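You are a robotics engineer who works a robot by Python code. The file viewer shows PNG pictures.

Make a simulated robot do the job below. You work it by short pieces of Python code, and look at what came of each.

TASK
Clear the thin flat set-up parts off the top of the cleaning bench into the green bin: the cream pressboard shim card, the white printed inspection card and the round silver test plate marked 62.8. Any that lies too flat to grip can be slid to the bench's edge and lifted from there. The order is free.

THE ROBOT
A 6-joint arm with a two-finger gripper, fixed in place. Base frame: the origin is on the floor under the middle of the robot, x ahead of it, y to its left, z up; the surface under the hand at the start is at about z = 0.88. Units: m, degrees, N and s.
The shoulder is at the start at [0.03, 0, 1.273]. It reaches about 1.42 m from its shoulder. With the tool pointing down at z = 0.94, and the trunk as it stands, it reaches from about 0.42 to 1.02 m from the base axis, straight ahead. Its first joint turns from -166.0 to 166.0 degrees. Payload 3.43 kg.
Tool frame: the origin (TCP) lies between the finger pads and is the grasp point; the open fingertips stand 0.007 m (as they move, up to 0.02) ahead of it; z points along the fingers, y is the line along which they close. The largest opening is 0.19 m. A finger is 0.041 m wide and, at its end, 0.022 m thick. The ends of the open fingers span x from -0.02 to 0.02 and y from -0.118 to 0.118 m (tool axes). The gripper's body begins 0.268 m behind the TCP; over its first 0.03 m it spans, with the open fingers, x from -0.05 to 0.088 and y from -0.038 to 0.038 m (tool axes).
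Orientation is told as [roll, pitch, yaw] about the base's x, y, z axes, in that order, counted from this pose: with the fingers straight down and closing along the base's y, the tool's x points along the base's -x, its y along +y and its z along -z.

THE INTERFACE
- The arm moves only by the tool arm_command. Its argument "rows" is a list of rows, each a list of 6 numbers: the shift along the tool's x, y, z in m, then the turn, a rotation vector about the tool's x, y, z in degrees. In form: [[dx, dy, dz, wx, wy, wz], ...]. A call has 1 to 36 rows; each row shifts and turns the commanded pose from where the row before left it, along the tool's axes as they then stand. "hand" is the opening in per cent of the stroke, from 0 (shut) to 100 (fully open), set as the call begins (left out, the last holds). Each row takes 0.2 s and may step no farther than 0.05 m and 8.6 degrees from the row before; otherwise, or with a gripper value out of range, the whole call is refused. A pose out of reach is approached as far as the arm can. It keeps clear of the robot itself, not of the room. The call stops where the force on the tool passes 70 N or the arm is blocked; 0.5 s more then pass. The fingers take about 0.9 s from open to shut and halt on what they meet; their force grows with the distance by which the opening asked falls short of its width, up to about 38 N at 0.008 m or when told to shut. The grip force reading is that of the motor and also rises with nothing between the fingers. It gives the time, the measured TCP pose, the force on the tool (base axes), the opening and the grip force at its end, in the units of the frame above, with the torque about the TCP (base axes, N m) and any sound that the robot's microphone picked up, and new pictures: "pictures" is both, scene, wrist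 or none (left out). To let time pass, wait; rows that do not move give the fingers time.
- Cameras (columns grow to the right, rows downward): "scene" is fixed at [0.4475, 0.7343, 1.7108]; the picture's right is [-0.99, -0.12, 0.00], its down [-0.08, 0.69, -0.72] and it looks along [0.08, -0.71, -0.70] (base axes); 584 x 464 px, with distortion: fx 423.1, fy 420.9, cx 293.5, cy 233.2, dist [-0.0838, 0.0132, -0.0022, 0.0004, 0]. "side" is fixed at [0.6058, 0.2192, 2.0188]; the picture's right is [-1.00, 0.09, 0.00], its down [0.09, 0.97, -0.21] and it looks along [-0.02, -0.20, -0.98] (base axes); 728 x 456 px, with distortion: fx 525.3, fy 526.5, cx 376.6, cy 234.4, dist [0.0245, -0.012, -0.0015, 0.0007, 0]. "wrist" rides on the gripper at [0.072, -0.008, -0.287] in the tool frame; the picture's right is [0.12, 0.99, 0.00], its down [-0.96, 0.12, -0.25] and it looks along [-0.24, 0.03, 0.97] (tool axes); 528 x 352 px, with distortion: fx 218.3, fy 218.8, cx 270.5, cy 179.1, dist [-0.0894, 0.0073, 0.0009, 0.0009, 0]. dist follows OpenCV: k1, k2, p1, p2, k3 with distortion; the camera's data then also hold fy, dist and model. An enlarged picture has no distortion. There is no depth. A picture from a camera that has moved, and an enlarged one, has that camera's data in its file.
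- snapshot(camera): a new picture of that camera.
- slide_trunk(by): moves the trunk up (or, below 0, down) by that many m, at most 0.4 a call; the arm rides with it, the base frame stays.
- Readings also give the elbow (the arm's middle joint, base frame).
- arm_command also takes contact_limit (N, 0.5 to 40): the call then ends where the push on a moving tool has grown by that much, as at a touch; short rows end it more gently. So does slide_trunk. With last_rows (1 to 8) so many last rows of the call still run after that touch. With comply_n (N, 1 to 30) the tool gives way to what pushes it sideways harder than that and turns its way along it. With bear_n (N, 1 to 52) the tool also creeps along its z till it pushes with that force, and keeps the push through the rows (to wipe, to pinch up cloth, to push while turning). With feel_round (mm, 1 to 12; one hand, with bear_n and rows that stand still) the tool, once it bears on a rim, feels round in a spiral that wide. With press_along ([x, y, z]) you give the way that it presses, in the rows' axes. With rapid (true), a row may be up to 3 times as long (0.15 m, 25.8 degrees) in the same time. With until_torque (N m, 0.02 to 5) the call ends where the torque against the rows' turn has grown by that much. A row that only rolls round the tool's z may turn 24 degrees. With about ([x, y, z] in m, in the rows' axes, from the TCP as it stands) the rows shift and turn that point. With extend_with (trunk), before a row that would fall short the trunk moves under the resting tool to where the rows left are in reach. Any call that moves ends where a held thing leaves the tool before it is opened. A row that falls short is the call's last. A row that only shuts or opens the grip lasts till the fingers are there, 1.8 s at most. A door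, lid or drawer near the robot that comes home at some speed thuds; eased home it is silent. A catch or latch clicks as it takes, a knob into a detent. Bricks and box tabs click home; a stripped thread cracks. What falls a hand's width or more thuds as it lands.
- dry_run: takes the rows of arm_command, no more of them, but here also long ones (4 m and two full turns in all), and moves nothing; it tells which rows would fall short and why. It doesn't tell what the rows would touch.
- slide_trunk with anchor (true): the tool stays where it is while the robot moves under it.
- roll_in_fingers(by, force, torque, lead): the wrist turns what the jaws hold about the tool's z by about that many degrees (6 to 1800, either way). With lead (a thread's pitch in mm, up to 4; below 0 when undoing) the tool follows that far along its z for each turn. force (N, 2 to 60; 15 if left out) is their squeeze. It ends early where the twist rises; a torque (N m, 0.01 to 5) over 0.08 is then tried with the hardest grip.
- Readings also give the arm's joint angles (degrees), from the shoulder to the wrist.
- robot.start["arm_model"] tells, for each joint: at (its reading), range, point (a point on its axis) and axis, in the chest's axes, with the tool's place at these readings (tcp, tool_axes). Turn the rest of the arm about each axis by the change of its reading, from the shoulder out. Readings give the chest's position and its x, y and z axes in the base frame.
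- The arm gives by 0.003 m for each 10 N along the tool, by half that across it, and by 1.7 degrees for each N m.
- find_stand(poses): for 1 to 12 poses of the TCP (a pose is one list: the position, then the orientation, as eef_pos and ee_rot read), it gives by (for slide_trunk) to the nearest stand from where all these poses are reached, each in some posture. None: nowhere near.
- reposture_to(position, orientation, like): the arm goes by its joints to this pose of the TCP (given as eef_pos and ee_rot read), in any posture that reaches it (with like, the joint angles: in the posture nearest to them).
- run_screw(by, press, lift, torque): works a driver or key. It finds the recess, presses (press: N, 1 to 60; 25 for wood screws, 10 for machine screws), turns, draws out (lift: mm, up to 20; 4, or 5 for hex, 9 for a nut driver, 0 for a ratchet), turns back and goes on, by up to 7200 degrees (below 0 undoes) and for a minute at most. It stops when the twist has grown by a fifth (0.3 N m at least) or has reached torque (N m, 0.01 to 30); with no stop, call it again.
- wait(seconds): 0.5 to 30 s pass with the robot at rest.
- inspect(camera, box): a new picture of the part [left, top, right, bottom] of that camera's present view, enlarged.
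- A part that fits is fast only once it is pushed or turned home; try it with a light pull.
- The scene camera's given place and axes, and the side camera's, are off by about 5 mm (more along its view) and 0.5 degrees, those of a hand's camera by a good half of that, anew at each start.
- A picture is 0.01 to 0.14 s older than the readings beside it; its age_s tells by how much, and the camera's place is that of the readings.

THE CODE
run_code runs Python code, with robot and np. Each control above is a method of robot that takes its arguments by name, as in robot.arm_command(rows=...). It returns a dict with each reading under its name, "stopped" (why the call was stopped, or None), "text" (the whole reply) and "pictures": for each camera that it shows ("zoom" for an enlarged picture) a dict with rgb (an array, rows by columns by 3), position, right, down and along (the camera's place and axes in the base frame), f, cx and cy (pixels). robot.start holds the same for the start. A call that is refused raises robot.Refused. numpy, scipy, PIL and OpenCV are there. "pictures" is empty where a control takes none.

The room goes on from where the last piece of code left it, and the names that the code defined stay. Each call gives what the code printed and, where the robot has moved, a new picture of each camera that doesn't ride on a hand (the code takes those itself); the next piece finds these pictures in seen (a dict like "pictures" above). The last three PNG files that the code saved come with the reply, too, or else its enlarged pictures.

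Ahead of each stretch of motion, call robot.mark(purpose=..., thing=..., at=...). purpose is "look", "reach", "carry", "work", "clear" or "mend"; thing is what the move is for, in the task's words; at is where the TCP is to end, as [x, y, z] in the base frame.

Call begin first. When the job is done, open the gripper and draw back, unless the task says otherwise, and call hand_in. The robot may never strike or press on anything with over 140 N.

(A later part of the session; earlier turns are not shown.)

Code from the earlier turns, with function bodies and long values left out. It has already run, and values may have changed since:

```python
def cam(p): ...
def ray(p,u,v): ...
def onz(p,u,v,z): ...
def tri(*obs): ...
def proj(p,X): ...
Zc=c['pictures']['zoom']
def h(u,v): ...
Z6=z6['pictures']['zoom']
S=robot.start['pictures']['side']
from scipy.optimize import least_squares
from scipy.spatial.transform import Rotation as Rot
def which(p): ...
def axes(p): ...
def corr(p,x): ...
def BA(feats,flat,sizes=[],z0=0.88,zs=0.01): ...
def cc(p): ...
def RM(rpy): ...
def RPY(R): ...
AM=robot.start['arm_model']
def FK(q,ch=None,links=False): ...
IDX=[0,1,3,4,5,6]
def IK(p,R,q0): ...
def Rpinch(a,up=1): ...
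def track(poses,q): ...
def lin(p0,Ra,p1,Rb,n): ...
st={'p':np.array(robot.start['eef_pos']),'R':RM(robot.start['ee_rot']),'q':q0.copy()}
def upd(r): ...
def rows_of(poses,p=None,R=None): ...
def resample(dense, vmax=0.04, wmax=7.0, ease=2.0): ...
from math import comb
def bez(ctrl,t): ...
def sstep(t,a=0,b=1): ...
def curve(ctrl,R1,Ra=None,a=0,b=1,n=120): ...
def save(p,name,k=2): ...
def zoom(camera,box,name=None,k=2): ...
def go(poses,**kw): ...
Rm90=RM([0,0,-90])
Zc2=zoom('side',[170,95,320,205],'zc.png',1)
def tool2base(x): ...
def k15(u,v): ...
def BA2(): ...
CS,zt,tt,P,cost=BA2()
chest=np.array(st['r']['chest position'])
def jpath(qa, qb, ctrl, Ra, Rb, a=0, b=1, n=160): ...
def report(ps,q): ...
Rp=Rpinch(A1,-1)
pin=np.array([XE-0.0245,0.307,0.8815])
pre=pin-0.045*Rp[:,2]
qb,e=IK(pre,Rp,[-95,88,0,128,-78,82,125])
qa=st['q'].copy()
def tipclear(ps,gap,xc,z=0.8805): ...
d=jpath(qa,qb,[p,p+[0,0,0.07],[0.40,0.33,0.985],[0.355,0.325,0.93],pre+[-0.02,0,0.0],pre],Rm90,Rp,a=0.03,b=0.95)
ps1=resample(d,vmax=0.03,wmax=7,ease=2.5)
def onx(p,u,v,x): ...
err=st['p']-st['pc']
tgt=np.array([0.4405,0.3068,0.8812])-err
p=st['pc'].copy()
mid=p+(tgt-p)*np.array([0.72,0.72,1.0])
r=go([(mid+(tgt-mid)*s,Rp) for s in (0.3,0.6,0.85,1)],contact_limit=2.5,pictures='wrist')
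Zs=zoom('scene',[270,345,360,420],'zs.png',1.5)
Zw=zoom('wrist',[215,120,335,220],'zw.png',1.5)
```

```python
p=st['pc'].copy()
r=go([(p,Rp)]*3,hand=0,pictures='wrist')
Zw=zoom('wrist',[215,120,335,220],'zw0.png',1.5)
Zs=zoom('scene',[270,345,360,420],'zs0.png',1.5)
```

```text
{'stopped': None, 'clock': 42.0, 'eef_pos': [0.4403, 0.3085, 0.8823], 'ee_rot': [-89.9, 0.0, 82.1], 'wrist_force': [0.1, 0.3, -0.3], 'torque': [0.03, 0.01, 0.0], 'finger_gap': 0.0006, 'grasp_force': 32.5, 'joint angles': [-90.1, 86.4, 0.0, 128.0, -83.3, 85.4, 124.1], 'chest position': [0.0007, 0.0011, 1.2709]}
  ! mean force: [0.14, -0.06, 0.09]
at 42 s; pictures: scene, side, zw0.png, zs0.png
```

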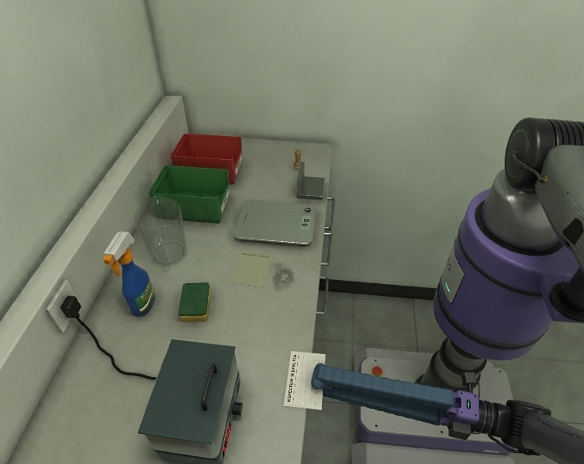

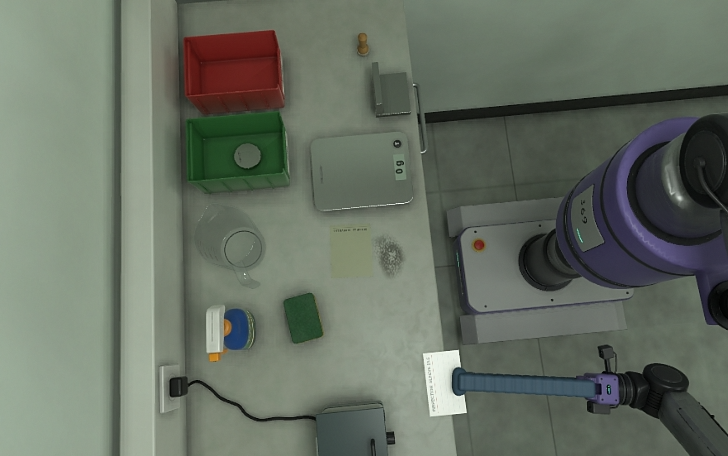

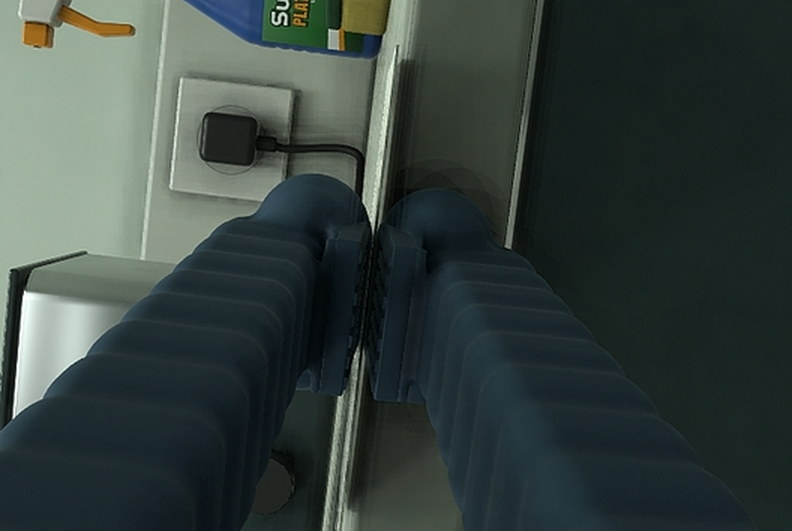

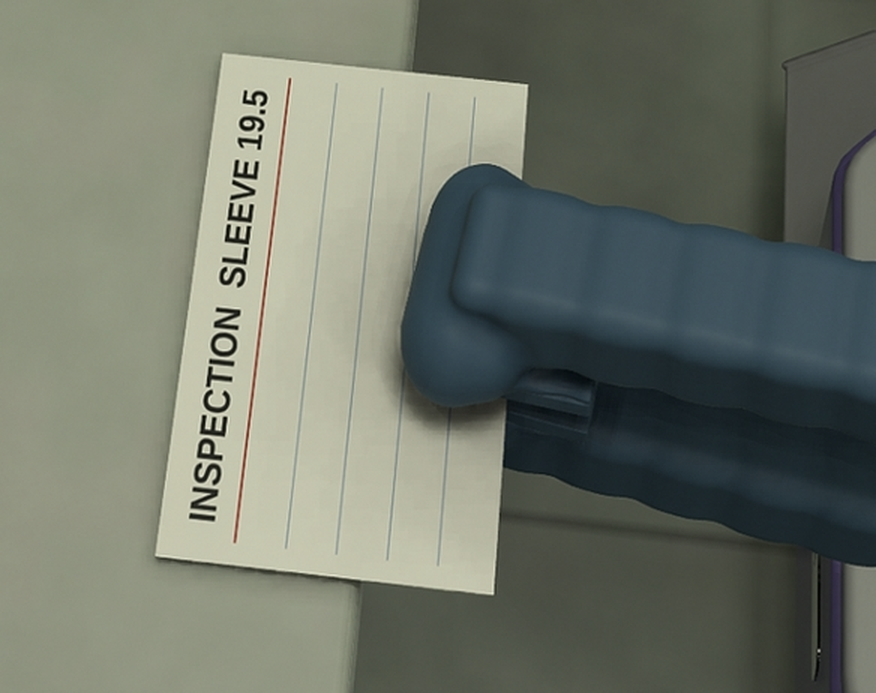

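```python
def in_tool(pts): return np.array([st['R'].T@(np.array(x)-st['p']) for x in pts])
cardT=in_tool([[0.5123,0.245,0.8823],[0.4359,0.2447,0.8823],[0.4356,0.3715,0.8823],[0.5118,0.3716,0.8823]]);print(cardT)
def bin_pose(cardT,phi,edge_mid):
    ed=(cardT[0]+cardT[3]-cardT[1]-cardT[2]);ed/=np.linalg.norm(ed)
    ex=(cardT[0]+cardT[1]-cardT[2]-cardT[3]);ex-=ed*(ex@ed);ex/=np.linalg.norm(ex)
    if ex[0]<0: ex=-ex
    A=np.array([ex,np.cross(ed,ex),ed]).T
    D=np.array([0,np.sin(np.radians(phi)),-np.cos(np.radians(phi))]);Xb=np.array([1.,0,0])
    R=np.array([Xb,np.cross(D,Xb),D]).T@A.T
    return np.array(edge_mid)-R@((cardT[0]+cardT[3])/2),R
print('plate in bin',onz(cc(seen['side']),247.3,155.5,0.894))
print('floor far r',tri((cc(Z6),208,186),(cc(Zc),*h(405,484)))[0],'near r',onz(cc(Zc),*h(418,190),0.883))
print('jug',onz(cc(S),243,248,0.884),[onz(cc(S),*uv,1.03) for uv in [(209,206),(255,238),(228,266)]])
pb,Rb=bin_pose(cardT,25,[0.863,-0.171,0.886]);print(pb,RPY(Rb))
over=pb+[0,0,0.115]
qb,e=IK(over,Rb,[25,55,0,60,35,60,135]);print(qb,e,IK(pb,Rb,qb))
qa=st['q'].copy()
p=st['pc']+[-0.004,0,0.03]
d=jpath(qa,qb,[p,p+[0.0,0,0.10],[0.50,0.22,1.08],[0.66,-0.05,1.13],[0.80,-0.21,1.16],over+[0,0,0.06],over],Rp,Rb,a=0.0,b=0.92)
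ps2=resample(d,vmax=0.04,wmax=7,ease=2.5);print(len(ps2))
Q=report(ps2,qa)
for pp,RR in ps2[::2]:
    c=pp+cardT@RR.T;print(c.min(0).round(3),c.max(0).round(3))
print(robot.dry_run(rows=rows_of([(p,Rp)]+ps2,st['pc'],st['Rc']))['text'])
```

```text
[[ 0.053  -0.0001  0.08  ]
 [ 0.0638 -0.      0.0044]
 [-0.0618  0.     -0.0133]
 [-0.0723 -0.0001  0.0621]]
plate in bin [ 0.8574 -0.2244  0.894 ]
floor far r [ 0.9558 -0.2755  0.8867] near r [ 0.7813 -0.2766  0.883 ]
jug [ 0.8788 -0.0161  0.884 ] [array([ 0.9055, -0.0747,  1.03  ]), array([ 0.82  , -0.0031,  1.03  ]), array([0.8735, 0.0461, 1.03  ])]
[ 0.8626 -0.2013  0.951 ] [-25.118    7.2916 176.5793]
[ 25.7563  49.5323   0.      69.7789  28.2859  66.9719 143.3544] 3.787960489669797e-08 (array([ 25.759 ,  55.7326,   0.    ,  73.0589,  30.6853,  58.7139,
       138.1126]), np.float64(2.0256210911470486e-08))
41
[0.439 0.309 0.921] [ 0.99 -0.14  0.  ] [ 0.  0. -1.] [-90.  83. 131. -83.  85. 124.] wr [0.03 0.37 0.92] r 0.37
[0.441 0.305 0.944] [ 0.98 -0.18  0.01] [ 0.01  0.02 -1.  ] [-90.  80. 132. -82.  85. 123.] wr [0.03 0.38 0.94] r 0.38
[0.449 0.292 0.971] [ 0.96 -0.28  0.02] [ 0.04  0.07 -1.  ] [-87.  76. 131. -78.  85. 121.] wr [0.05 0.41 0.96] r 0.41
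[0.458 0.279 0.989] [ 0.93 -0.38  0.02] [ 0.07  0.12 -0.99] [-84.  73. 129. -74.  85. 119.] wr [0.07 0.44 0.98] r 0.44
[0.467 0.265 1.002] [ 0.88 -0.47  0.03] [ 0.12  0.16 -0.98] [-81.  71. 126. -71.  86. 118.] wr [0.1  0.46 0.99] r 0.47
[0.476 0.251 1.014] [ 0.83 -0.56  0.02] [ 0.16  0.19 -0.97] [-78.  69. 124. -68.  86. 117.] wr [0.13 0.48 1.  ] r 0.5
[0.486 0.237 1.024] [ 0.76 -0.65  0.02] [ 0.21  0.22 -0.95] [-75.  68. 121. -65.  87. 116.] wr [0.17 0.51 1.02] r 0.53
[0.496 0.222 1.033] [ 0.69 -0.72  0.01] [ 0.27  0.24 -0.93] [-71.  66. 118. -63.  88. 115.] wr [0.21 0.52 1.03] r 0.56
[0.506 0.207 1.041] [ 0.61 -0.79 -0.01] [ 0.32  0.26 -0.91] [-67.  65. 115. -60.  89. 114.] wr [0.25 0.54 1.04] r 0.59
[0.516 0.192 1.048] [ 0.52 -0.85 -0.03] [ 0.38  0.26 -0.89] [-64.  64. 112. -58.  91. 114.] wr [0.3  0.55 1.06] r 0.62
[0.526 0.177 1.055] [ 0.43 -0.9  -0.05] [ 0.43  0.26 -0.86] [-60.  63. 109. -55.  92. 113.] wr [0.35 0.55 1.08] r 0.65
[0.536 0.162 1.061] [ 0.34 -0.94 -0.08] [ 0.49  0.25 -0.84] [-56.  62. 106. -53.  93. 113.] wr [0.4  0.55 1.09] r 0.68
[0.546 0.147 1.067] [ 0.24 -0.96 -0.11] [ 0.54  0.23 -0.81] [-53.  61. 102. -51.  94. 113.] wr [0.45 0.55 1.11] r 0.71
[0.557 0.132 1.072] [ 0.14 -0.98 -0.15] [ 0.6   0.2  -0.78] [-49.  60.  99. -49.  95. 112.] wr [0.5  0.54 1.13] r 0.73
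[0.567 0.117 1.078] [ 0.04 -0.98 -0.19] [ 0.64  0.17 -0.75] [-45.  60.  95. -47.  97. 112.] wr [0.55 0.52 1.15] r 0.76
[0.578 0.102 1.082] [-0.05 -0.97 -0.23] [ 0.69  0.13 -0.72] [-42.  59.  92. -44.  98. 112.] wr [0.6  0.51 1.18] r 0.78
[0.588 0.087 1.087] [-0.14 -0.95 -0.27] [ 0.73  0.08 -0.68] [-38.  59.  88. -42.  99. 112.] wr [0.65 0.48 1.2 ] r 0.81
[0.599 0.072 1.091] [-0.23 -0.92 -0.31] [ 0.76  0.03 -0.65] [-34.  58.  84. -40. 101. 112.] wr [0.7  0.45 1.22] r 0.83
[0.61  0.057 1.096] [-0.31 -0.88 -0.36] [ 0.78 -0.03 -0.62] [-31.  58.  80. -37. 102. 113.] wr [0.74 0.42 1.24] r 0.85
[0.62  0.042 1.099] [-0.39 -0.83 -0.4 ] [ 0.8  -0.09 -0.59] [-27.  58.  77. -35. 103. 113.] wr [0.78 0.39 1.27] r 0.87
[0.631 0.027 1.103] [-0.46 -0.77 -0.45] [ 0.81 -0.15 -0.56] [-24.  58.  73. -32. 105. 114.] wr [0.82 0.35 1.29] r 0.89
[0.642 0.013 1.106] [-0.51 -0.7  -0.5 ] [ 0.82 -0.22 -0.53] [-20.  58.  69. -30. 106. 115.] wr [0.86 0.3  1.31] r 0.91
[ 0.653 -0.002  1.11 ] [-0.56 -0.62 -0.55] [ 0.81 -0.29 -0.51] [-17.  58.  65. -27. 107. 116.] wr [0.89 0.26 1.34] r 0.92
[ 0.665 -0.016  1.113] [-0.6  -0.54 -0.59] [ 0.8  -0.36 -0.48] [-13.  59.  61. -24. 109. 117.] wr [0.91 0.21 1.36] r 0.94
[ 0.676 -0.03   1.115] [-0.62 -0.46 -0.64] [ 0.78 -0.42 -0.46] [-10.  59.  57. -21. 110. 119.] wr [0.93 0.16 1.38] r 0.95
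[ 0.687 -0.044  1.118] [-0.63 -0.37 -0.68] [ 0.75 -0.49 -0.44] [ -7.  59.  54. -18. 111. 120.] wr [0.95 0.11 1.4 ] r 0.96
[ 0.698 -0.058  1.12 ] [-0.63 -0.28 -0.72] [ 0.72 -0.55 -0.42] [ -4.  60.  51. -15. 111. 123.] wr [0.96 0.06 1.42] r 0.96
[ 0.71  -0.072  1.122] [-0.62 -0.19 -0.76] [ 0.68 -0.61 -0.4 ] [ -1.  60.  48. -12. 112. 125.] wr [0.97 0.01 1.44] r 0.97
[ 0.721 -0.085  1.124] [-0.6  -0.1  -0.79] [ 0.63 -0.67 -0.39] [  2.  60.  46.  -8. 111. 128.] wr [ 0.97 -0.04  1.45] r 0.97
[ 0.733 -0.098  1.125] [-0.56 -0.02 -0.83] [ 0.58 -0.72 -0.38] [  5.  59.  45.  -4. 110. 130.] wr [ 0.97 -0.09  1.47] r 0.97
[ 0.745 -0.111  1.126] [-0.52  0.06 -0.85] [ 0.52 -0.77 -0.37] [  8.  59.  44.  -1. 109. 133.] wr [ 0.96 -0.14  1.48] r 0.97
[ 0.756 -0.123  1.127] [-0.46  0.14 -0.88] [ 0.46 -0.81 -0.37] [ 11.  58.  45.   3. 106. 136.] wr [ 0.95 -0.18  1.49] r 0.97
[ 0.769 -0.136  1.127] [-0.4  0.2 -0.9] [ 0.39 -0.84 -0.37] [ 14.  56.  47.   6. 103. 138.] wr [ 0.93 -0.22  1.5 ] r 0.96
[ 0.781 -0.148  1.127] [-0.32  0.26 -0.91] [ 0.33 -0.87 -0.37] [ 16.  55.  49.  10.  98. 140.] wr [ 0.91 -0.26  1.5 ] r 0.95
[ 0.793 -0.159  1.125] [-0.24  0.32 -0.92] [ 0.26 -0.89 -0.37] [ 19.  53.  53.  13.  94. 142.] wr [ 0.89 -0.29  1.51] r 0.94
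[ 0.806 -0.17   1.123] [-0.15  0.36 -0.92] [ 0.19 -0.9  -0.38] [ 21.  51.  57.  16.  88. 144.] wr [ 0.87 -0.32  1.51] r 0.92
[ 0.82 -0.18  1.12] [-0.05  0.39 -0.92] [ 0.12 -0.91 -0.39] [ 23.  49.  61.  20.  82. 144.] wr [ 0.84 -0.34  1.5 ] r 0.91
[ 0.835 -0.19   1.113] [ 0.04  0.41 -0.91] [ 0.06 -0.91 -0.41] [ 25.  48.  66.  24.  76. 145.] wr [ 0.82 -0.36  1.49] r 0.89
[ 0.854 -0.2    1.096] [ 0.14  0.42 -0.9 ] [ 0.   -0.91 -0.42] [ 26.  47.  70.  28.  69. 144.] wr [ 0.8  -0.37  1.47] r 0.88
[ 0.862 -0.201  1.074] [ 0.14  0.42 -0.9 ] [-0.   -0.91 -0.42] [ 26.  49.  70.  28.  68. 144.] wr [ 0.8  -0.37  1.45] r 0.89
[ 0.863 -0.201  1.066] [ 0.14  0.42 -0.9 ] [-0.   -0.91 -0.42] [ 26.  50.  70.  28.  67. 143.] wr [ 0.8  -0.37  1.44] r 0.89
max joint step [3.7 3.8 0.  4.8 4.1 6.9 2.8]
[0.434 0.245 0.921] [0.51  0.372 0.921]
[0.436 0.219 0.966] [0.529 0.355 0.978]
[0.442 0.181 0.99 ] [0.555 0.325 1.018]
[0.45  0.146 1.004] [0.578 0.29  1.047]
[0.462 0.114 1.014] [0.596 0.252 1.07 ]
[0.477 0.086 1.022] [0.61  0.211 1.088]
[0.496 0.063 1.027] [0.619 0.168 1.104]
[0.518 0.043 1.029] [0.625 0.124 1.12 ]
[0.541 0.006 1.03 ] [0.632 0.101 1.133]
[ 0.556 -0.032  1.03 ] [0.647 0.083 1.143]
[ 0.576 -0.065  1.03 ] [0.66  0.064 1.152]
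[ 0.6   -0.093  1.031] [0.671 0.042 1.158]
[ 0.629 -0.115  1.032] [0.68  0.018 1.162]
[ 0.638 -0.132  1.033] [ 0.713 -0.009  1.164]
[ 0.648 -0.144  1.035] [ 0.75  -0.039  1.163]
[ 0.663 -0.153  1.038] [ 0.786 -0.07   1.16 ]
[ 0.684 -0.169  1.042] [ 0.82  -0.093  1.154]
[ 0.711 -0.183  1.045] [ 0.852 -0.116  1.146]
[ 0.745 -0.194  1.046] [ 0.883 -0.142  1.132]
[ 0.791 -0.202  1.03 ] [ 0.918 -0.169  1.1  ]
[ 0.8   -0.203  1.001] [ 0.926 -0.171  1.07 ]
Traceback (most recent call last):
  File "code29", line 24, in <module>
    print(robot.dry_run(rows=rows_of([(p,Rp)]+ps2,st['pc'],st['Rc']))['text'])
          ~~~~~~~~~~~~~^^^^^^^^^^^^^^^^^^^^^^^^^^^^^^^^^^^^^^^^^^^^^^
Refused: the rows must be a list of 1 to 36 entries
at 42 s; pictures: none, as the robot has not moved
```

```python
print('plate in bin',onz(cc(Zc2),374,250,0.894))
print(np.degrees(Rot.from_matrix(Rb@Rp.T).magnitude()))
d=curve([p,p+[0.0,0,0.11],[0.52,0.22,1.08],[0.68,-0.05,1.14],[0.80,-0.21,1.16],over+[0,0,0.06],over],Rb,Ra=Rp,a=-0.05,b=0.9)
rv=Rot.from_matrix(Rb@Rp.T).as_rotvec()
def blend(ctrl,Ra,Rb,f,n=160):
    rv=Rot.from_matrix(Rb@Ra.T).as_rotvec()
    return [(bez(ctrl,t),Rot.from_rotvec(rv*f(t)).as_matrix()@Ra) for t in np.linspace(0,1,n)]
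d=blend([p,p+[0.0,0,0.11],[0.52,0.22,1.08],[0.68,-0.05,1.14],[0.80,-0.21,1.16],over+[0,0,0.06],over],Rp,Rb,lambda t:sstep(t,0,0.88))
ps2=resample(d,vmax=0.04,wmax=6.5,ease=2.5);print(len(ps2))
Q=report(ps2,qa)
for pp,RR in ps2[::2]:
    c=pp+cardT@RR.T;print(c.min(0).round(3),c.max(0).round(3))
print(robot.dry_run(rows=rows_of([(p,Rp)]+ps2,st['pc'],st['Rc']))['text'])
```

```text
plate in bin [ 0.8568 -0.2236  0.894 ]
106.78261181386813
22
[0.439 0.309 0.921] [ 0.99 -0.14 -0.  ] [-0. -0. -1.] [-90.  83. 132. -83.  85. 124.] wr [0.03 0.37 0.92] r 0.37
[0.441 0.305 0.945] [ 0.99 -0.13 -0.01] [-0.01 -0.01 -1.  ] [-90.  80. 135. -84.  85. 124.] wr [0.03 0.36 0.95] r 0.36
[0.454 0.29  0.979] [ 1.   -0.08 -0.04] [-0.04 -0.04 -1.  ] [-88.  78. 143. -89.  87. 128.] wr [0.04 0.32 0.99] r 0.32
[0.472 0.266 1.006] [ 1.   -0.01 -0.08] [-0.08 -0.09 -0.99] [-84.  77. 151. -97.  91. 133.] wr [0.06 0.27 1.04] r 0.28
[0.492 0.239 1.027] [ 0.99  0.06 -0.13] [-0.12 -0.15 -0.98] [ -77.   79.  160. -105.  100.  139.] wr [0.08 0.21 1.08] r 0.23
[0.513 0.21  1.044] [ 0.97  0.13 -0.18] [-0.15 -0.21 -0.97] [ -64.   84.  169. -113.  118.  143.] wr [0.11 0.16 1.12] r 0.19
[0.534 0.179 1.059] [ 0.95  0.2  -0.24] [-0.18 -0.27 -0.95] [ -42.   89.  176. -123.  144.  136.] wr [0.14 0.1  1.16] r 0.17
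[0.556 0.148 1.071] [ 0.92  0.26 -0.3 ] [-0.21 -0.33 -0.92] [ -16.   84.  179. -178.  155.   77.] wr [0.17 0.04 1.19] r 0.18
[0.578 0.117 1.082] [ 0.88  0.31 -0.36] [-0.22 -0.39 -0.89] [   4.   63.  176. -206.  123.   49.] wr [ 0.21 -0.01  1.23] r 0.21
[0.601 0.085 1.092] [ 0.83  0.36 -0.42] [-0.23 -0.46 -0.86] [  16.   44.  169. -215.   91.   51.] wr [ 0.26 -0.06  1.27] r 0.26
[0.623 0.054 1.101] [ 0.78  0.4  -0.48] [-0.24 -0.52 -0.82] [  23.   33.  160. -226.   70.   59.] wr [ 0.3  -0.11  1.3 ] r 0.32
[0.647 0.022 1.109] [ 0.72  0.44 -0.54] [-0.24 -0.58 -0.78] [  26.   27.  151. -239.   56.   70.] wr [ 0.35 -0.16  1.33] r 0.38
[ 0.67  -0.009  1.115] [ 0.65  0.46 -0.6 ] [-0.22 -0.64 -0.73] [  29.   25.  142. -254.   48.   83.] wr [ 0.4  -0.2   1.37] r 0.45
[ 0.694 -0.041  1.121] [ 0.58  0.48 -0.66] [-0.21 -0.7  -0.69] [  29.   25.  132. -271.   45.   98.] wr [ 0.46 -0.24  1.4 ] r 0.51
[ 0.719 -0.072  1.125] [ 0.5   0.49 -0.72] [-0.18 -0.75 -0.64] [  30.   26.  122. -287.   45.  112.] wr [ 0.51 -0.27  1.42] r 0.58
[ 0.744 -0.102  1.128] [ 0.42  0.49 -0.77] [-0.15 -0.8  -0.59] [  29.   29.  112. -302.   48.  123.] wr [ 0.57 -0.3   1.45] r 0.65
[ 0.769 -0.131  1.129] [ 0.33  0.48 -0.81] [-0.11 -0.84 -0.54] [  29.   32.  101. -313.   53.  132.] wr [ 0.63 -0.33  1.47] r 0.71
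[ 0.797 -0.159  1.127] [ 0.25  0.46 -0.85] [-0.07 -0.87 -0.49] [  28.   37.   90. -322.   59.  138.] wr [ 0.69 -0.35  1.48] r 0.78
[ 0.826 -0.184  1.119] [ 0.17  0.43 -0.89] [-0.02 -0.9  -0.44] [  27.   42.   78. -330.   65.  143.] wr [ 0.76 -0.36  1.49] r 0.84
[ 0.854 -0.2    1.096] [ 0.14  0.42 -0.9 ] [-0.   -0.91 -0.42] [  26.   47.   70. -332.   69.  144.] wr [ 0.8  -0.37  1.47] r 0.88
[ 0.862 -0.201  1.074] [ 0.14  0.42 -0.9 ] [-0.   -0.91 -0.42] [  26.   49.   70. -332.   68.  144.] wr [ 0.8  -0.37  1.45] r 0.89
[ 0.863 -0.201  1.066] [ 0.14  0.42 -0.9 ] [-0.   -0.91 -0.42] [  26.   50.   70. -332.   67.  143.] wr [ 0.8  -0.37  1.44] r 0.89
max joint step [25.7 20.4  0.  11.9 55.3 32.  59.8]
[0.434 0.245 0.921] [0.51  0.372 0.921]
[0.445 0.226 0.974] [0.529 0.357 0.982]
[0.474 0.176 1.009] [0.575 0.314 1.035]
[0.506 0.12  1.028] [0.624 0.26  1.071]
[0.541 0.063 1.04 ] [0.671 0.199 1.098]
[0.577 0.008 1.049] [0.717 0.133 1.118]
[ 0.617 -0.046  1.055] [0.761 0.064 1.132]
[ 0.66  -0.098  1.06 ] [ 0.803 -0.009  1.14 ]
[ 0.707 -0.146  1.062] [ 0.846 -0.081  1.14 ]
[ 0.763 -0.188  1.053] [ 0.892 -0.15   1.124]
[ 0.799 -0.203  1.009] [ 0.926 -0.171  1.078]
would fall short: row 5, 6, 7, 8, 9, 10, 11, 12, 13, 14, 15, 16, 17, 18, 19, 20, 21 (row 5: joint 3 at its end (1 is at the shoulder); short by 0.021 m and 3.0 degrees; another posture of the arm reaches the last pose; with extend_with the robot looks for a place from which the rows are in reach)
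at 42 s; pictures: scene, side
```

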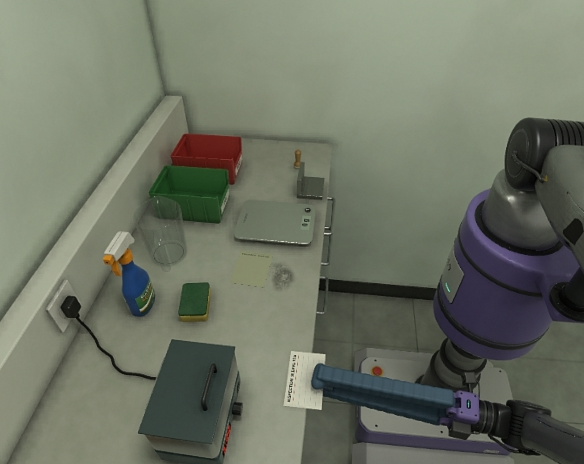

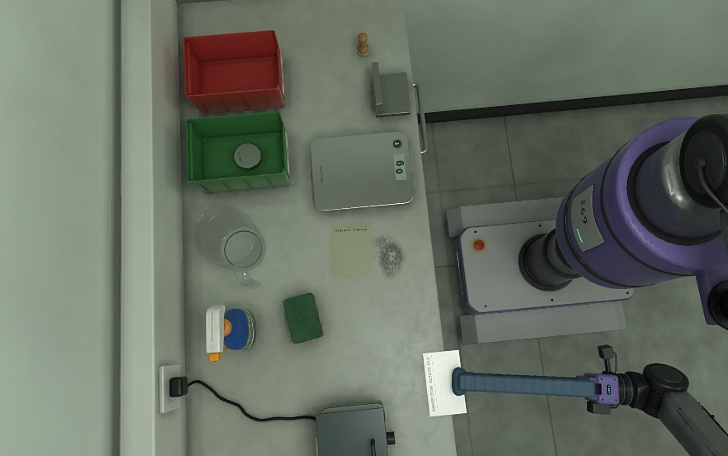

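```python
AX=[np.array(a)/max(np.linalg.norm(a),1e-9) for a in AM['axis']];PT=[np.array(p) for p in AM['point']]
def FKv(Q):
    n=len(Q);R=np.tile(np.eye(3),(n,1,1));t=np.zeros((n,3));wr=None
    for i in IDX:
        if i==5: wr=R@PT[5]+t+chest
        Ri=Rot.from_rotvec(np.outer(np.radians(Q[:,i]-AM['at'][i]),AX[i])).as_matrix()
        t=t+np.einsum('nij,nj->ni',R,PT[i]-Ri@PT[i]);R=R@Ri
    return R@np.array(AM['tcp'])+t+chest,R@np.array(AM['tool_axes']).T,wr
def optpath(qa,qb,ctrl,Ra,Rb,nc=4,n=160,wq=0.5,hold=(0.0,1.0)):
    ts=np.linspace(0,1,41);m=nc+1
    B=lambda ts:np.array([[comb(m,i)*t**i*(1-t)**(m-i) for i in range(m+1)] for t in ts])
    Bm=B(ts);pd=np.array([bez(ctrl,t) for t in ts])
    def Qof(x,Bm):
        Cq=np.zeros((m+1,7));Cq[0]=qa;Cq[-1]=qb;Cq[1:-1,IDX]=x.reshape(nc,6);return Bm@Cq
    def res(x):
        Q=Qof(x,Bm);p,R,wr=FKv(Q)
        dR=Rot.from_matrix(np.transpose(R[:-1],(0,2,1))@R[1:]).as_rotvec()
        return np.r_[((p-pd)*150).ravel(),np.degrees(dR).ravel(),wq*np.diff(Q,axis=0).ravel(),
                     2*np.maximum(0,Q[:,3]-134),np.maximum(0,np.abs(Q[:,5])-98),np.maximum(0,min(30,abs(qa[5]),abs(qb[5]))-Q[:,5]),np.maximum(0,Q[:,6]-160)]
    x0=np.array([(qa+(qb-qa)*(i+1)/m)[IDX] for i in range(nc)]).ravel()
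    s=least_squares(res,x0)
    T=np.linspace(0,1,n);R=FKv(Qof(s.x,B(T)))[1]
    Ea=Rot.from_matrix(R[0].T@Ra).as_rotvec();Eb=Rot.from_matrix(R[-1].T@Rb).as_rotvec()
    return [(bez(ctrl,t),RR@Rot.from_rotvec(Ea*(1-t)+Eb*t).as_matrix()) for t,RR in zip(T,R)]
qa,_=IK(p,Rp,st['q'])
ctrl=[p,p+[0.0,0,0.10],[0.54,0.24,1.08],[0.68,-0.05,1.14],[0.80,-0.21,1.16],over+[0,0,0.06],over]
d=optpath(qa,qb,ctrl,Rp,Rb)
ps2=resample(d,vmax=0.04,wmax=6.5,ease=2.5);print(len(ps2))
Q=report(ps2,qa)
for pp,RR in ps2[::2]:
    c=pp+cardT@RR.T;print(c.min(0).round(3),c.max(0).round(3))
print(robot.dry_run(rows=rows_of([(p,Rp)]+ps2,st['pc'],st['Rc']))['text'])
```

```text
42
[0.438 0.309 0.916] [ 0.99 -0.15  0.01] [ 0.01  0.01 -1.  ] [-90.  83. 130. -82.  85. 124.] wr [0.03 0.37 0.91] r 0.37
[0.439 0.308 0.925] [ 0.98 -0.2   0.03] [ 0.04  0.06 -1.  ] [-90.  82. 128. -80.  86. 124.] wr [0.03 0.39 0.91] r 0.39
[0.441 0.307 0.94 ] [ 0.96 -0.27  0.06] [ 0.09  0.12 -0.99] [-88.  81. 125. -76.  87. 123.] wr [0.04 0.42 0.92] r 0.42
[0.446 0.303 0.953] [ 0.93 -0.35  0.08] [ 0.15  0.18 -0.97] [-86.  79. 123. -73.  88. 124.] wr [0.06 0.45 0.92] r 0.45
[0.451 0.297 0.966] [ 0.9  -0.43  0.09] [ 0.2   0.23 -0.95] [-84.  77. 120. -70.  89. 124.] wr [0.08 0.47 0.93] r 0.48
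[0.458 0.29  0.979] [ 0.86 -0.5   0.09] [ 0.26  0.28 -0.92] [-82.  76. 118. -67.  90. 125.] wr [0.1  0.5  0.94] r 0.51
[0.467 0.281 0.991] [ 0.81 -0.58  0.09] [ 0.32  0.32 -0.89] [-79.  74. 116. -65.  91. 125.] wr [0.13 0.52 0.95] r 0.54
[0.476 0.27  1.003] [ 0.76 -0.65  0.08] [ 0.39  0.34 -0.86] [-76.  73. 114. -63.  92. 127.] wr [0.16 0.54 0.97] r 0.56
[0.487 0.257 1.014] [ 0.7  -0.71  0.07] [ 0.45  0.36 -0.82] [-73.  71. 112. -61.  93. 128.] wr [0.2  0.55 0.98] r 0.59
[0.499 0.242 1.025] [ 0.63 -0.77  0.05] [ 0.52  0.37 -0.77] [-70.  69. 110. -59.  93. 129.] wr [0.24 0.56 1.  ] r 0.61
[0.511 0.226 1.035] [ 0.56 -0.82  0.03] [ 0.58  0.37 -0.73] [-67.  68. 108. -58.  94. 130.] wr [0.28 0.57 1.02] r 0.63
[0.524 0.208 1.044] [ 0.49 -0.87  0.  ] [ 0.64  0.36 -0.68] [-63.  66. 107. -57.  94. 131.] wr [0.32 0.57 1.04] r 0.65
[0.538 0.19  1.054] [ 0.42 -0.91 -0.03] [ 0.7   0.34 -0.63] [-59.  64. 105. -55.  94. 132.] wr [0.36 0.57 1.07] r 0.67
[0.552 0.17  1.062] [ 0.34 -0.94 -0.07] [ 0.75  0.32 -0.57] [-56.  63. 103. -54.  94. 133.] wr [0.41 0.56 1.09] r 0.69
[0.567 0.149 1.071] [ 0.26 -0.96 -0.11] [ 0.8   0.28 -0.52] [-52.  61. 101. -53.  94. 134.] wr [0.46 0.55 1.12] r 0.71
[0.582 0.128 1.079] [ 0.19 -0.97 -0.16] [ 0.85  0.24 -0.47] [-48.  59. 100. -52.  94. 135.] wr [0.5  0.53 1.14] r 0.73
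[0.597 0.106 1.086] [ 0.12 -0.97 -0.21] [ 0.89  0.2  -0.42] [-44.  57.  98. -51.  94. 135.] wr [0.55 0.51 1.17] r 0.75
[0.613 0.084 1.093] [ 0.05 -0.96 -0.26] [ 0.92  0.14 -0.36] [-41.  56.  95. -50.  93. 135.] wr [0.59 0.48 1.2 ] r 0.77
[0.628 0.061 1.099] [-0.02 -0.95 -0.32] [ 0.95  0.09 -0.31] [-37.  54.  93. -48.  93. 136.] wr [0.64 0.45 1.23] r 0.78
[0.644 0.039 1.105] [-0.08 -0.92 -0.38] [ 0.96  0.02 -0.26] [-33.  53.  91. -47.  92. 136.] wr [0.68 0.42 1.26] r 0.8
[0.66  0.016 1.11 ] [-0.13 -0.89 -0.44] [ 0.98 -0.04 -0.21] [-29.  52.  88. -45.  91. 136.] wr [0.71 0.39 1.29] r 0.81
[ 0.675 -0.006  1.115] [-0.18 -0.85 -0.5 ] [ 0.98 -0.11 -0.17] [-26.  51.  86. -43.  90. 136.] wr [0.75 0.35 1.32] r 0.82
[ 0.691 -0.027  1.119] [-0.21 -0.8  -0.56] [ 0.98 -0.17 -0.12] [-22.  50.  83. -41.  89. 136.] wr [0.78 0.31 1.35] r 0.84
[ 0.706 -0.048  1.122] [-0.24 -0.75 -0.62] [ 0.97 -0.24 -0.08] [-19.  49.  81. -39.  88. 136.] wr [0.81 0.26 1.38] r 0.85
[ 0.721 -0.068  1.125] [-0.26 -0.69 -0.67] [ 0.95 -0.31 -0.04] [-15.  48.  78. -37.  87. 136.] wr [0.83 0.22 1.4 ] r 0.86
[ 0.736 -0.087  1.127] [-0.27 -0.63 -0.73] [ 0.92 -0.38 -0.01] [-12.  48.  75. -34.  86. 136.] wr [0.85 0.17 1.43] r 0.87
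[ 0.751 -0.105  1.128] [-0.27 -0.57 -0.78] [ 0.89 -0.45  0.02] [ -9.  47.  73. -31.  85. 136.] wr [0.86 0.13 1.45] r 0.87
[ 0.765 -0.122  1.129] [-0.27 -0.5  -0.83] [ 0.85 -0.52  0.04] [ -6.  47.  71. -28.  84. 136.] wr [0.88 0.08 1.47] r 0.88
[ 0.778 -0.137  1.129] [-0.25 -0.43 -0.87] [ 0.81 -0.59  0.05] [ -3.  47.  69. -25.  83. 137.] wr [0.88 0.04 1.49] r 0.88
[ 0.791 -0.151  1.128] [-0.23 -0.35 -0.91] [ 0.76 -0.65  0.06] [  0.  47.  67. -21.  82. 137.] wr [ 0.89 -0.    1.5 ] r 0.89
[ 0.803 -0.163  1.126] [-0.21 -0.28 -0.94] [ 0.7  -0.71  0.05] [  3.  47.  65. -17.  81. 138.] wr [ 0.89 -0.05  1.51] r 0.89
[ 0.814 -0.173  1.124] [-0.18 -0.2  -0.96] [ 0.64 -0.77  0.04] [  6.  47.  64. -13.  79. 138.] wr [ 0.89 -0.09  1.52] r 0.89
[ 0.824 -0.181  1.12 ] [-0.15 -0.13 -0.98] [ 0.57 -0.82  0.02] [  8.  47.  63.  -9.  78. 139.] wr [ 0.89 -0.13  1.53] r 0.9
[ 0.833 -0.188  1.116] [-0.12 -0.05 -0.99] [ 0.5  -0.86 -0.02] [ 11.  47.  62.  -4.  77. 140.] wr [ 0.88 -0.17  1.53] r 0.9
[ 0.841 -0.193  1.111] [-0.09  0.03 -1.  ] [ 0.43 -0.9  -0.06] [ 14.  48.  62.   0.  76. 141.] wr [ 0.88 -0.2   1.52] r 0.9
[ 0.847 -0.197  1.105] [-0.06  0.1  -0.99] [ 0.36 -0.93 -0.12] [ 16.  48.  62.   5.  75. 141.] wr [ 0.87 -0.24  1.52] r 0.9
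[ 0.853 -0.199  1.098] [-0.02  0.18 -0.98] [ 0.29 -0.94 -0.18] [ 18.  48.  62.  10.  74. 142.] wr [ 0.86 -0.27  1.51] r 0.9
[ 0.857 -0.201  1.091] [ 0.02  0.25 -0.97] [ 0.21 -0.95 -0.24] [ 20.  49.  64.  15.  72. 143.] wr [ 0.85 -0.3   1.49] r 0.9
[ 0.86  -0.201  1.083] [ 0.06  0.32 -0.95] [ 0.14 -0.94 -0.31] [ 22.  49.  65.  19.  71. 143.] wr [ 0.84 -0.33  1.48] r 0.9
[ 0.862 -0.201  1.074] [ 0.1   0.38 -0.92] [ 0.06 -0.93 -0.37] [ 24.  49.  67.  24.  69. 143.] wr [ 0.82 -0.36  1.46] r 0.89
[ 0.863 -0.201  1.068] [ 0.13  0.41 -0.9 ] [ 0.01 -0.91 -0.41] [ 25.  50.  69.  27.  67. 143.] wr [ 0.81 -0.37  1.44] r 0.89
[ 0.863 -0.201  1.066] [ 0.14  0.42 -0.9 ] [-0.   -0.91 -0.42] [ 26.  50.  70.  28.  67. 143.] wr [ 0.8  -0.37  1.44] r 0.89
max joint step [3.8 1.8 0.  2.8 4.9 1.9 1.2]
[0.433 0.244 0.915] [0.511 0.372 0.918]
[0.429 0.234 0.931] [0.52  0.369 0.953]
[0.431 0.217 0.948] [0.535 0.357 0.993]
[0.439 0.195 0.963] [0.552 0.335 1.029]
[0.455 0.168 0.977] [0.57  0.303 1.06 ]
[0.476 0.137 0.991] [0.588 0.263 1.086]
[0.503 0.104 1.004] [0.606 0.217 1.108]
[0.534 0.07  1.016] [0.622 0.165 1.125]
[0.569 0.035 1.022] [0.636 0.11  1.143]
[ 0.607 -0.02   1.026] [0.65  0.077 1.158]
[ 0.64  -0.072  1.029] [0.672 0.041 1.17 ]
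[ 0.674 -0.118  1.031] [0.694 0.005 1.177]
[ 0.692 -0.158  1.032] [ 0.732 -0.03   1.179]
[ 0.707 -0.19   1.033] [ 0.773 -0.064  1.177]
[ 0.724 -0.213  1.033] [ 0.811 -0.095  1.171]
[ 0.74  -0.226  1.033] [ 0.845 -0.123  1.16 ]
[ 0.756 -0.229  1.031] [ 0.874 -0.146  1.145]
[ 0.77  -0.223  1.028] [ 0.897 -0.165  1.128]
[ 0.782 -0.219  1.021] [ 0.914 -0.17   1.109]
[ 0.792 -0.212  1.012] [ 0.924 -0.17   1.09 ]
[ 0.799 -0.204  1.002] [ 0.926 -0.171  1.072]
Traceback (most recent call last):
  File "code31", line 32, in <module>
    print(robot.dry_run(rows=rows_of([(p,Rp)]+ps2,st['pc'],st['Rc']))['text'])
          ~~~~~~~~~~~~~^^^^^^^^^^^^^^^^^^^^^^^^^^^^^^^^^^^^^^^^^^^^^^
Refused: the rows must be a list of 1 to 36 entries
at 42 s; pictures: none, as the robot has not moved
```

```python
def bin_pose(cardT,phi,edge_mid,sx=-1):
    ed=(cardT[0]+cardT[3]-cardT[1]-cardT[2]);ed/=np.linalg.norm(ed)
    ex=(cardT[0]+cardT[1]-cardT[2]-cardT[3]);ex-=ed*(ex@ed);ex/=np.linalg.norm(ex)
    if ex[0]<0: ex=-ex
    A=np.array([ex,np.cross(ed,ex),ed]).T
    D=np.array([0,np.sin(np.radians(phi)),-np.cos(np.radians(phi))]);Xb=np.array([1.*sx,0,0])
    R=np.array([Xb,np.cross(D,Xb),D]).T@A.T
    return np.array(edge_mid)-R@((cardT[0]+cardT[3])/2),R
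pb,Rb=bin_pose(cardT,-25,[0.862,-0.252,0.898]);print(pb,RPY(Rb))
over=pb+[0,0,0.105]
qb,e=IK(over,Rb,[2,55,0,60,-30,60,15]);print(qb,e,IK(pb,Rb,qb))
ctrl=[p,p+[0.0,0,0.10],[0.54,0.22,1.07],[0.68,-0.07,1.13],[0.80,-0.23,1.16],over+[0,0,0.06],over]
d=optpath(qa,qb,ctrl,Rp,Rb,wq=0.3)
ps2=resample(d,vmax=0.04,wmax=6.5,ease=2.5);print(len(ps2))
Q=report(ps2,qa)
for pp,RR in ps2[::2]:
    c=pp+cardT@RR.T;print(c.min(0).round(3),c.max(0).round(3))
if len(ps2)<36: print(robot.dry_run(rows=rows_of([(p,Rp)]+ps2,st['pc'],st['Rc']))['text'])
```

```text
[ 0.8624 -0.2217  0.963 ] [-25.118    7.2916  -3.4207]
[  3.0924  53.0691   0.      61.8268 -26.1184  74.2823   7.9375] 8.483602470873084e-08 (array([  3.0925,  58.2579,   0.    ,  65.3142, -27.5144,  66.5359,
        12.0899]), np.float64(2.132751574397863e-08))
25
[0.438 0.309 0.919] [ 0.99 -0.16 -0.01] [-0.01  0.01 -1.  ] [-90.  82. 131. -82.  85. 123.] wr [0.03 0.37 0.92] r 0.38
[0.44  0.307 0.935] [ 0.98 -0.22 -0.03] [-0.03  0.03 -1.  ] [-89.  78. 131. -81.  83. 120.] wr [0.04 0.4  0.95] r 0.4
[0.448 0.299 0.959] [ 0.95 -0.3  -0.08] [-0.07  0.06 -1.  ] [-87.  72. 131. -79.  80. 115.] wr [0.05 0.43 0.99] r 0.43
[0.461 0.284 0.981] [ 0.91 -0.38 -0.15] [-0.11  0.11 -0.99] [-83.  66. 132. -77.  77. 111.] wr [0.08 0.44 1.04] r 0.45
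[0.478 0.263 1.001] [ 0.86 -0.46 -0.21] [-0.15  0.15 -0.98] [-79.  60. 133. -76.  74. 107.] wr [0.12 0.45 1.09] r 0.47
[0.498 0.236 1.02 ] [ 0.81 -0.52 -0.26] [-0.19  0.2  -0.96] [-74.  55. 134. -76.  72. 103.] wr [0.16 0.45 1.13] r 0.48
[0.518 0.207 1.036] [ 0.75 -0.58 -0.31] [-0.21  0.24 -0.95] [-69.  51. 134. -76.  70.  98.] wr [0.2  0.45 1.17] r 0.49
[0.539 0.177 1.049] [ 0.7  -0.62 -0.36] [-0.23  0.28 -0.93] [-63.  47. 134. -75.  69.  94.] wr [0.25 0.43 1.2 ] r 0.5
[0.559 0.147 1.061] [ 0.64 -0.66 -0.39] [-0.24  0.32 -0.92] [-58.  44. 133. -75.  68.  90.] wr [0.29 0.42 1.22] r 0.51
[0.58  0.116 1.072] [ 0.59 -0.69 -0.43] [-0.24  0.35 -0.9 ] [-53.  42. 132. -75.  66.  86.] wr [0.34 0.4  1.25] r 0.52
[0.601 0.085 1.082] [ 0.53 -0.71 -0.46] [-0.24  0.39 -0.89] [-48.  39. 130. -74.  65.  81.] wr [0.38 0.38 1.27] r 0.54
[0.622 0.054 1.091] [ 0.48 -0.73 -0.48] [-0.24  0.42 -0.87] [-42.  38. 128. -74.  64.  76.] wr [0.42 0.36 1.29] r 0.55
[0.643 0.023 1.099] [ 0.43 -0.75 -0.51] [-0.24  0.45 -0.86] [-37.  36. 126. -73.  63.  71.] wr [0.47 0.33 1.31] r 0.57
[ 0.664 -0.008  1.106] [ 0.38 -0.76 -0.54] [-0.23  0.48 -0.84] [-33.  36. 123. -71.  62.  66.] wr [0.51 0.31 1.33] r 0.59
[ 0.686 -0.039  1.113] [ 0.32 -0.76 -0.56] [-0.22  0.52 -0.83] [-28.  35. 119. -70.  62.  61.] wr [0.55 0.28 1.35] r 0.62
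[ 0.708 -0.07   1.118] [ 0.27 -0.76 -0.59] [-0.21  0.55 -0.81] [-24.  35. 115. -67.  61.  55.] wr [0.59 0.25 1.36] r 0.64
[ 0.731 -0.101  1.123] [ 0.23 -0.75 -0.62] [-0.2   0.58 -0.79] [-19.  36. 111. -65.  60.  49.] wr [0.64 0.21 1.38] r 0.67
[ 0.755 -0.131  1.126] [ 0.18 -0.74 -0.65] [-0.18  0.62 -0.76] [-15.  36. 106. -61.  60.  43.] wr [0.68 0.18 1.39] r 0.7
[ 0.78  -0.16   1.127] [ 0.13 -0.72 -0.68] [-0.16  0.66 -0.73] [-11.  38. 100. -57.  60.  37.] wr [0.73 0.14 1.41] r 0.74
[ 0.807 -0.187  1.125] [ 0.08 -0.68 -0.73] [-0.14  0.71 -0.69] [ -7.  40.  92. -52.  61.  29.] wr [0.77 0.1  1.43] r 0.78
[ 0.834 -0.209  1.116] [ 0.03 -0.62 -0.78] [-0.1   0.78 -0.62] [ -4.  43.  84. -45.  63.  22.] wr [0.82 0.05 1.44] r 0.82
[ 0.852 -0.219  1.101] [-0.03 -0.56 -0.83] [-0.07  0.83 -0.55] [ -1.  47.  75. -37.  66.  16.] wr [0.86 0.01 1.45] r 0.86
[ 0.861 -0.222  1.083] [-0.09 -0.48 -0.87] [-0.03  0.88 -0.48] [  1.  50.  68. -31.  70.  11.] wr [ 0.9  -0.02  1.44] r 0.9
[ 0.862 -0.222  1.072] [-0.13 -0.43 -0.89] [-0.01  0.9  -0.44] [  3.  52.  63. -27.  73.   9.] wr [ 0.92 -0.04  1.44] r 0.92
[ 0.862 -0.222  1.068] [-0.14 -0.42 -0.9 ] [ 0.    0.91 -0.42] [  3.  53.  62. -26.  74.   8.] wr [ 0.92 -0.05  1.44] r 0.92
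max joint step [5.3 6.2 0.  8.8 7.2 4.3 7.7]
[0.433 0.244 0.918] [0.511 0.372 0.919]
[0.433 0.224 0.95 ] [0.529 0.361 0.963]
[0.451 0.179 0.982] [0.566 0.323 1.008]
[0.482 0.119 1.007] [0.61  0.263 1.043]
[0.516 0.058 1.027] [0.652 0.198 1.069]
[ 0.551 -0.003  1.044] [0.692 0.131 1.09 ]
[ 0.589 -0.063  1.057] [0.732 0.063 1.106]
[ 0.629 -0.121  1.068] [ 0.773 -0.005  1.12 ]
[ 0.672 -0.177  1.074] [ 0.814 -0.072  1.13 ]
[ 0.719 -0.228  1.074] [ 0.859 -0.137  1.134]
[ 0.771 -0.265  1.055] [ 0.908 -0.195  1.123]
[ 0.797 -0.259  1.018] [ 0.927 -0.216  1.089]
[ 0.799 -0.252  1.003] [ 0.925 -0.22   1.072]
every row is in reach
at 42 s; pictures: scene, side
```

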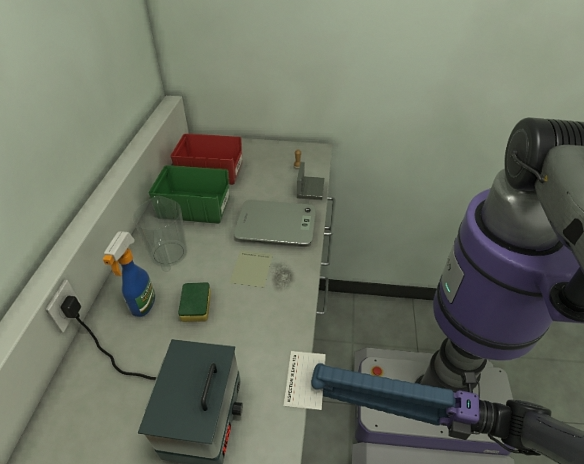

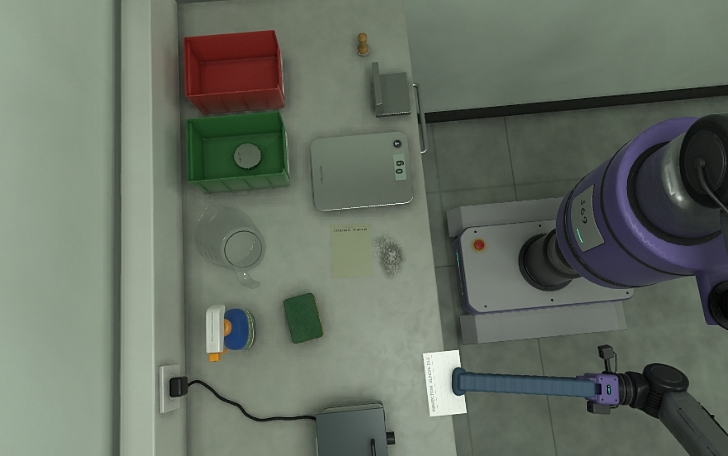

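```python
robot.mark(purpose='carry',thing='white printed inspection card',at=[float(x) for x in pb])
p0=st['pc'].copy()
lift=[(p0+(p-p0)*s,Rp) for s in (0.15,0.5,1.0)]
ps2=resample(d,vmax=0.04,wmax=6.5,ease=2.0)
ps2b=resample([(p0,Rp)]+lift+d[1:],vmax=0.038,wmax=6.2,ease=3);print(len(ps2b))
r=go(ps2b,pictures='wrist');save(r['pictures']['wrist'],'w.png')
Zs=zoom('scene',[120,110,260,240],'zs.png',1.5)
Zt=zoom('side',[170,80,320,205],'zt.png',1.2)
```

```text
27
{'stopped': None, 'clock': 47.8, 'eef_pos': [0.8603, -0.2226, 1.0686], 'ee_rot': [-25.3, 7.3, -3.5], 'wrist_force': [-0.3, 0.2, 0.4], 'torque': [-0.02, -0.02, -0.02], 'finger_gap': 0.0006, 'grasp_force': 32.2, 'joint angles': [3.1, 52.6, 0.0, 62.4, -26.3, 74.2, 8.1], 'chest position': [0.0002, -0.0007, 1.272]}
at 48 s; pictures: scene, side, w.png, zs.png, zt.png
```

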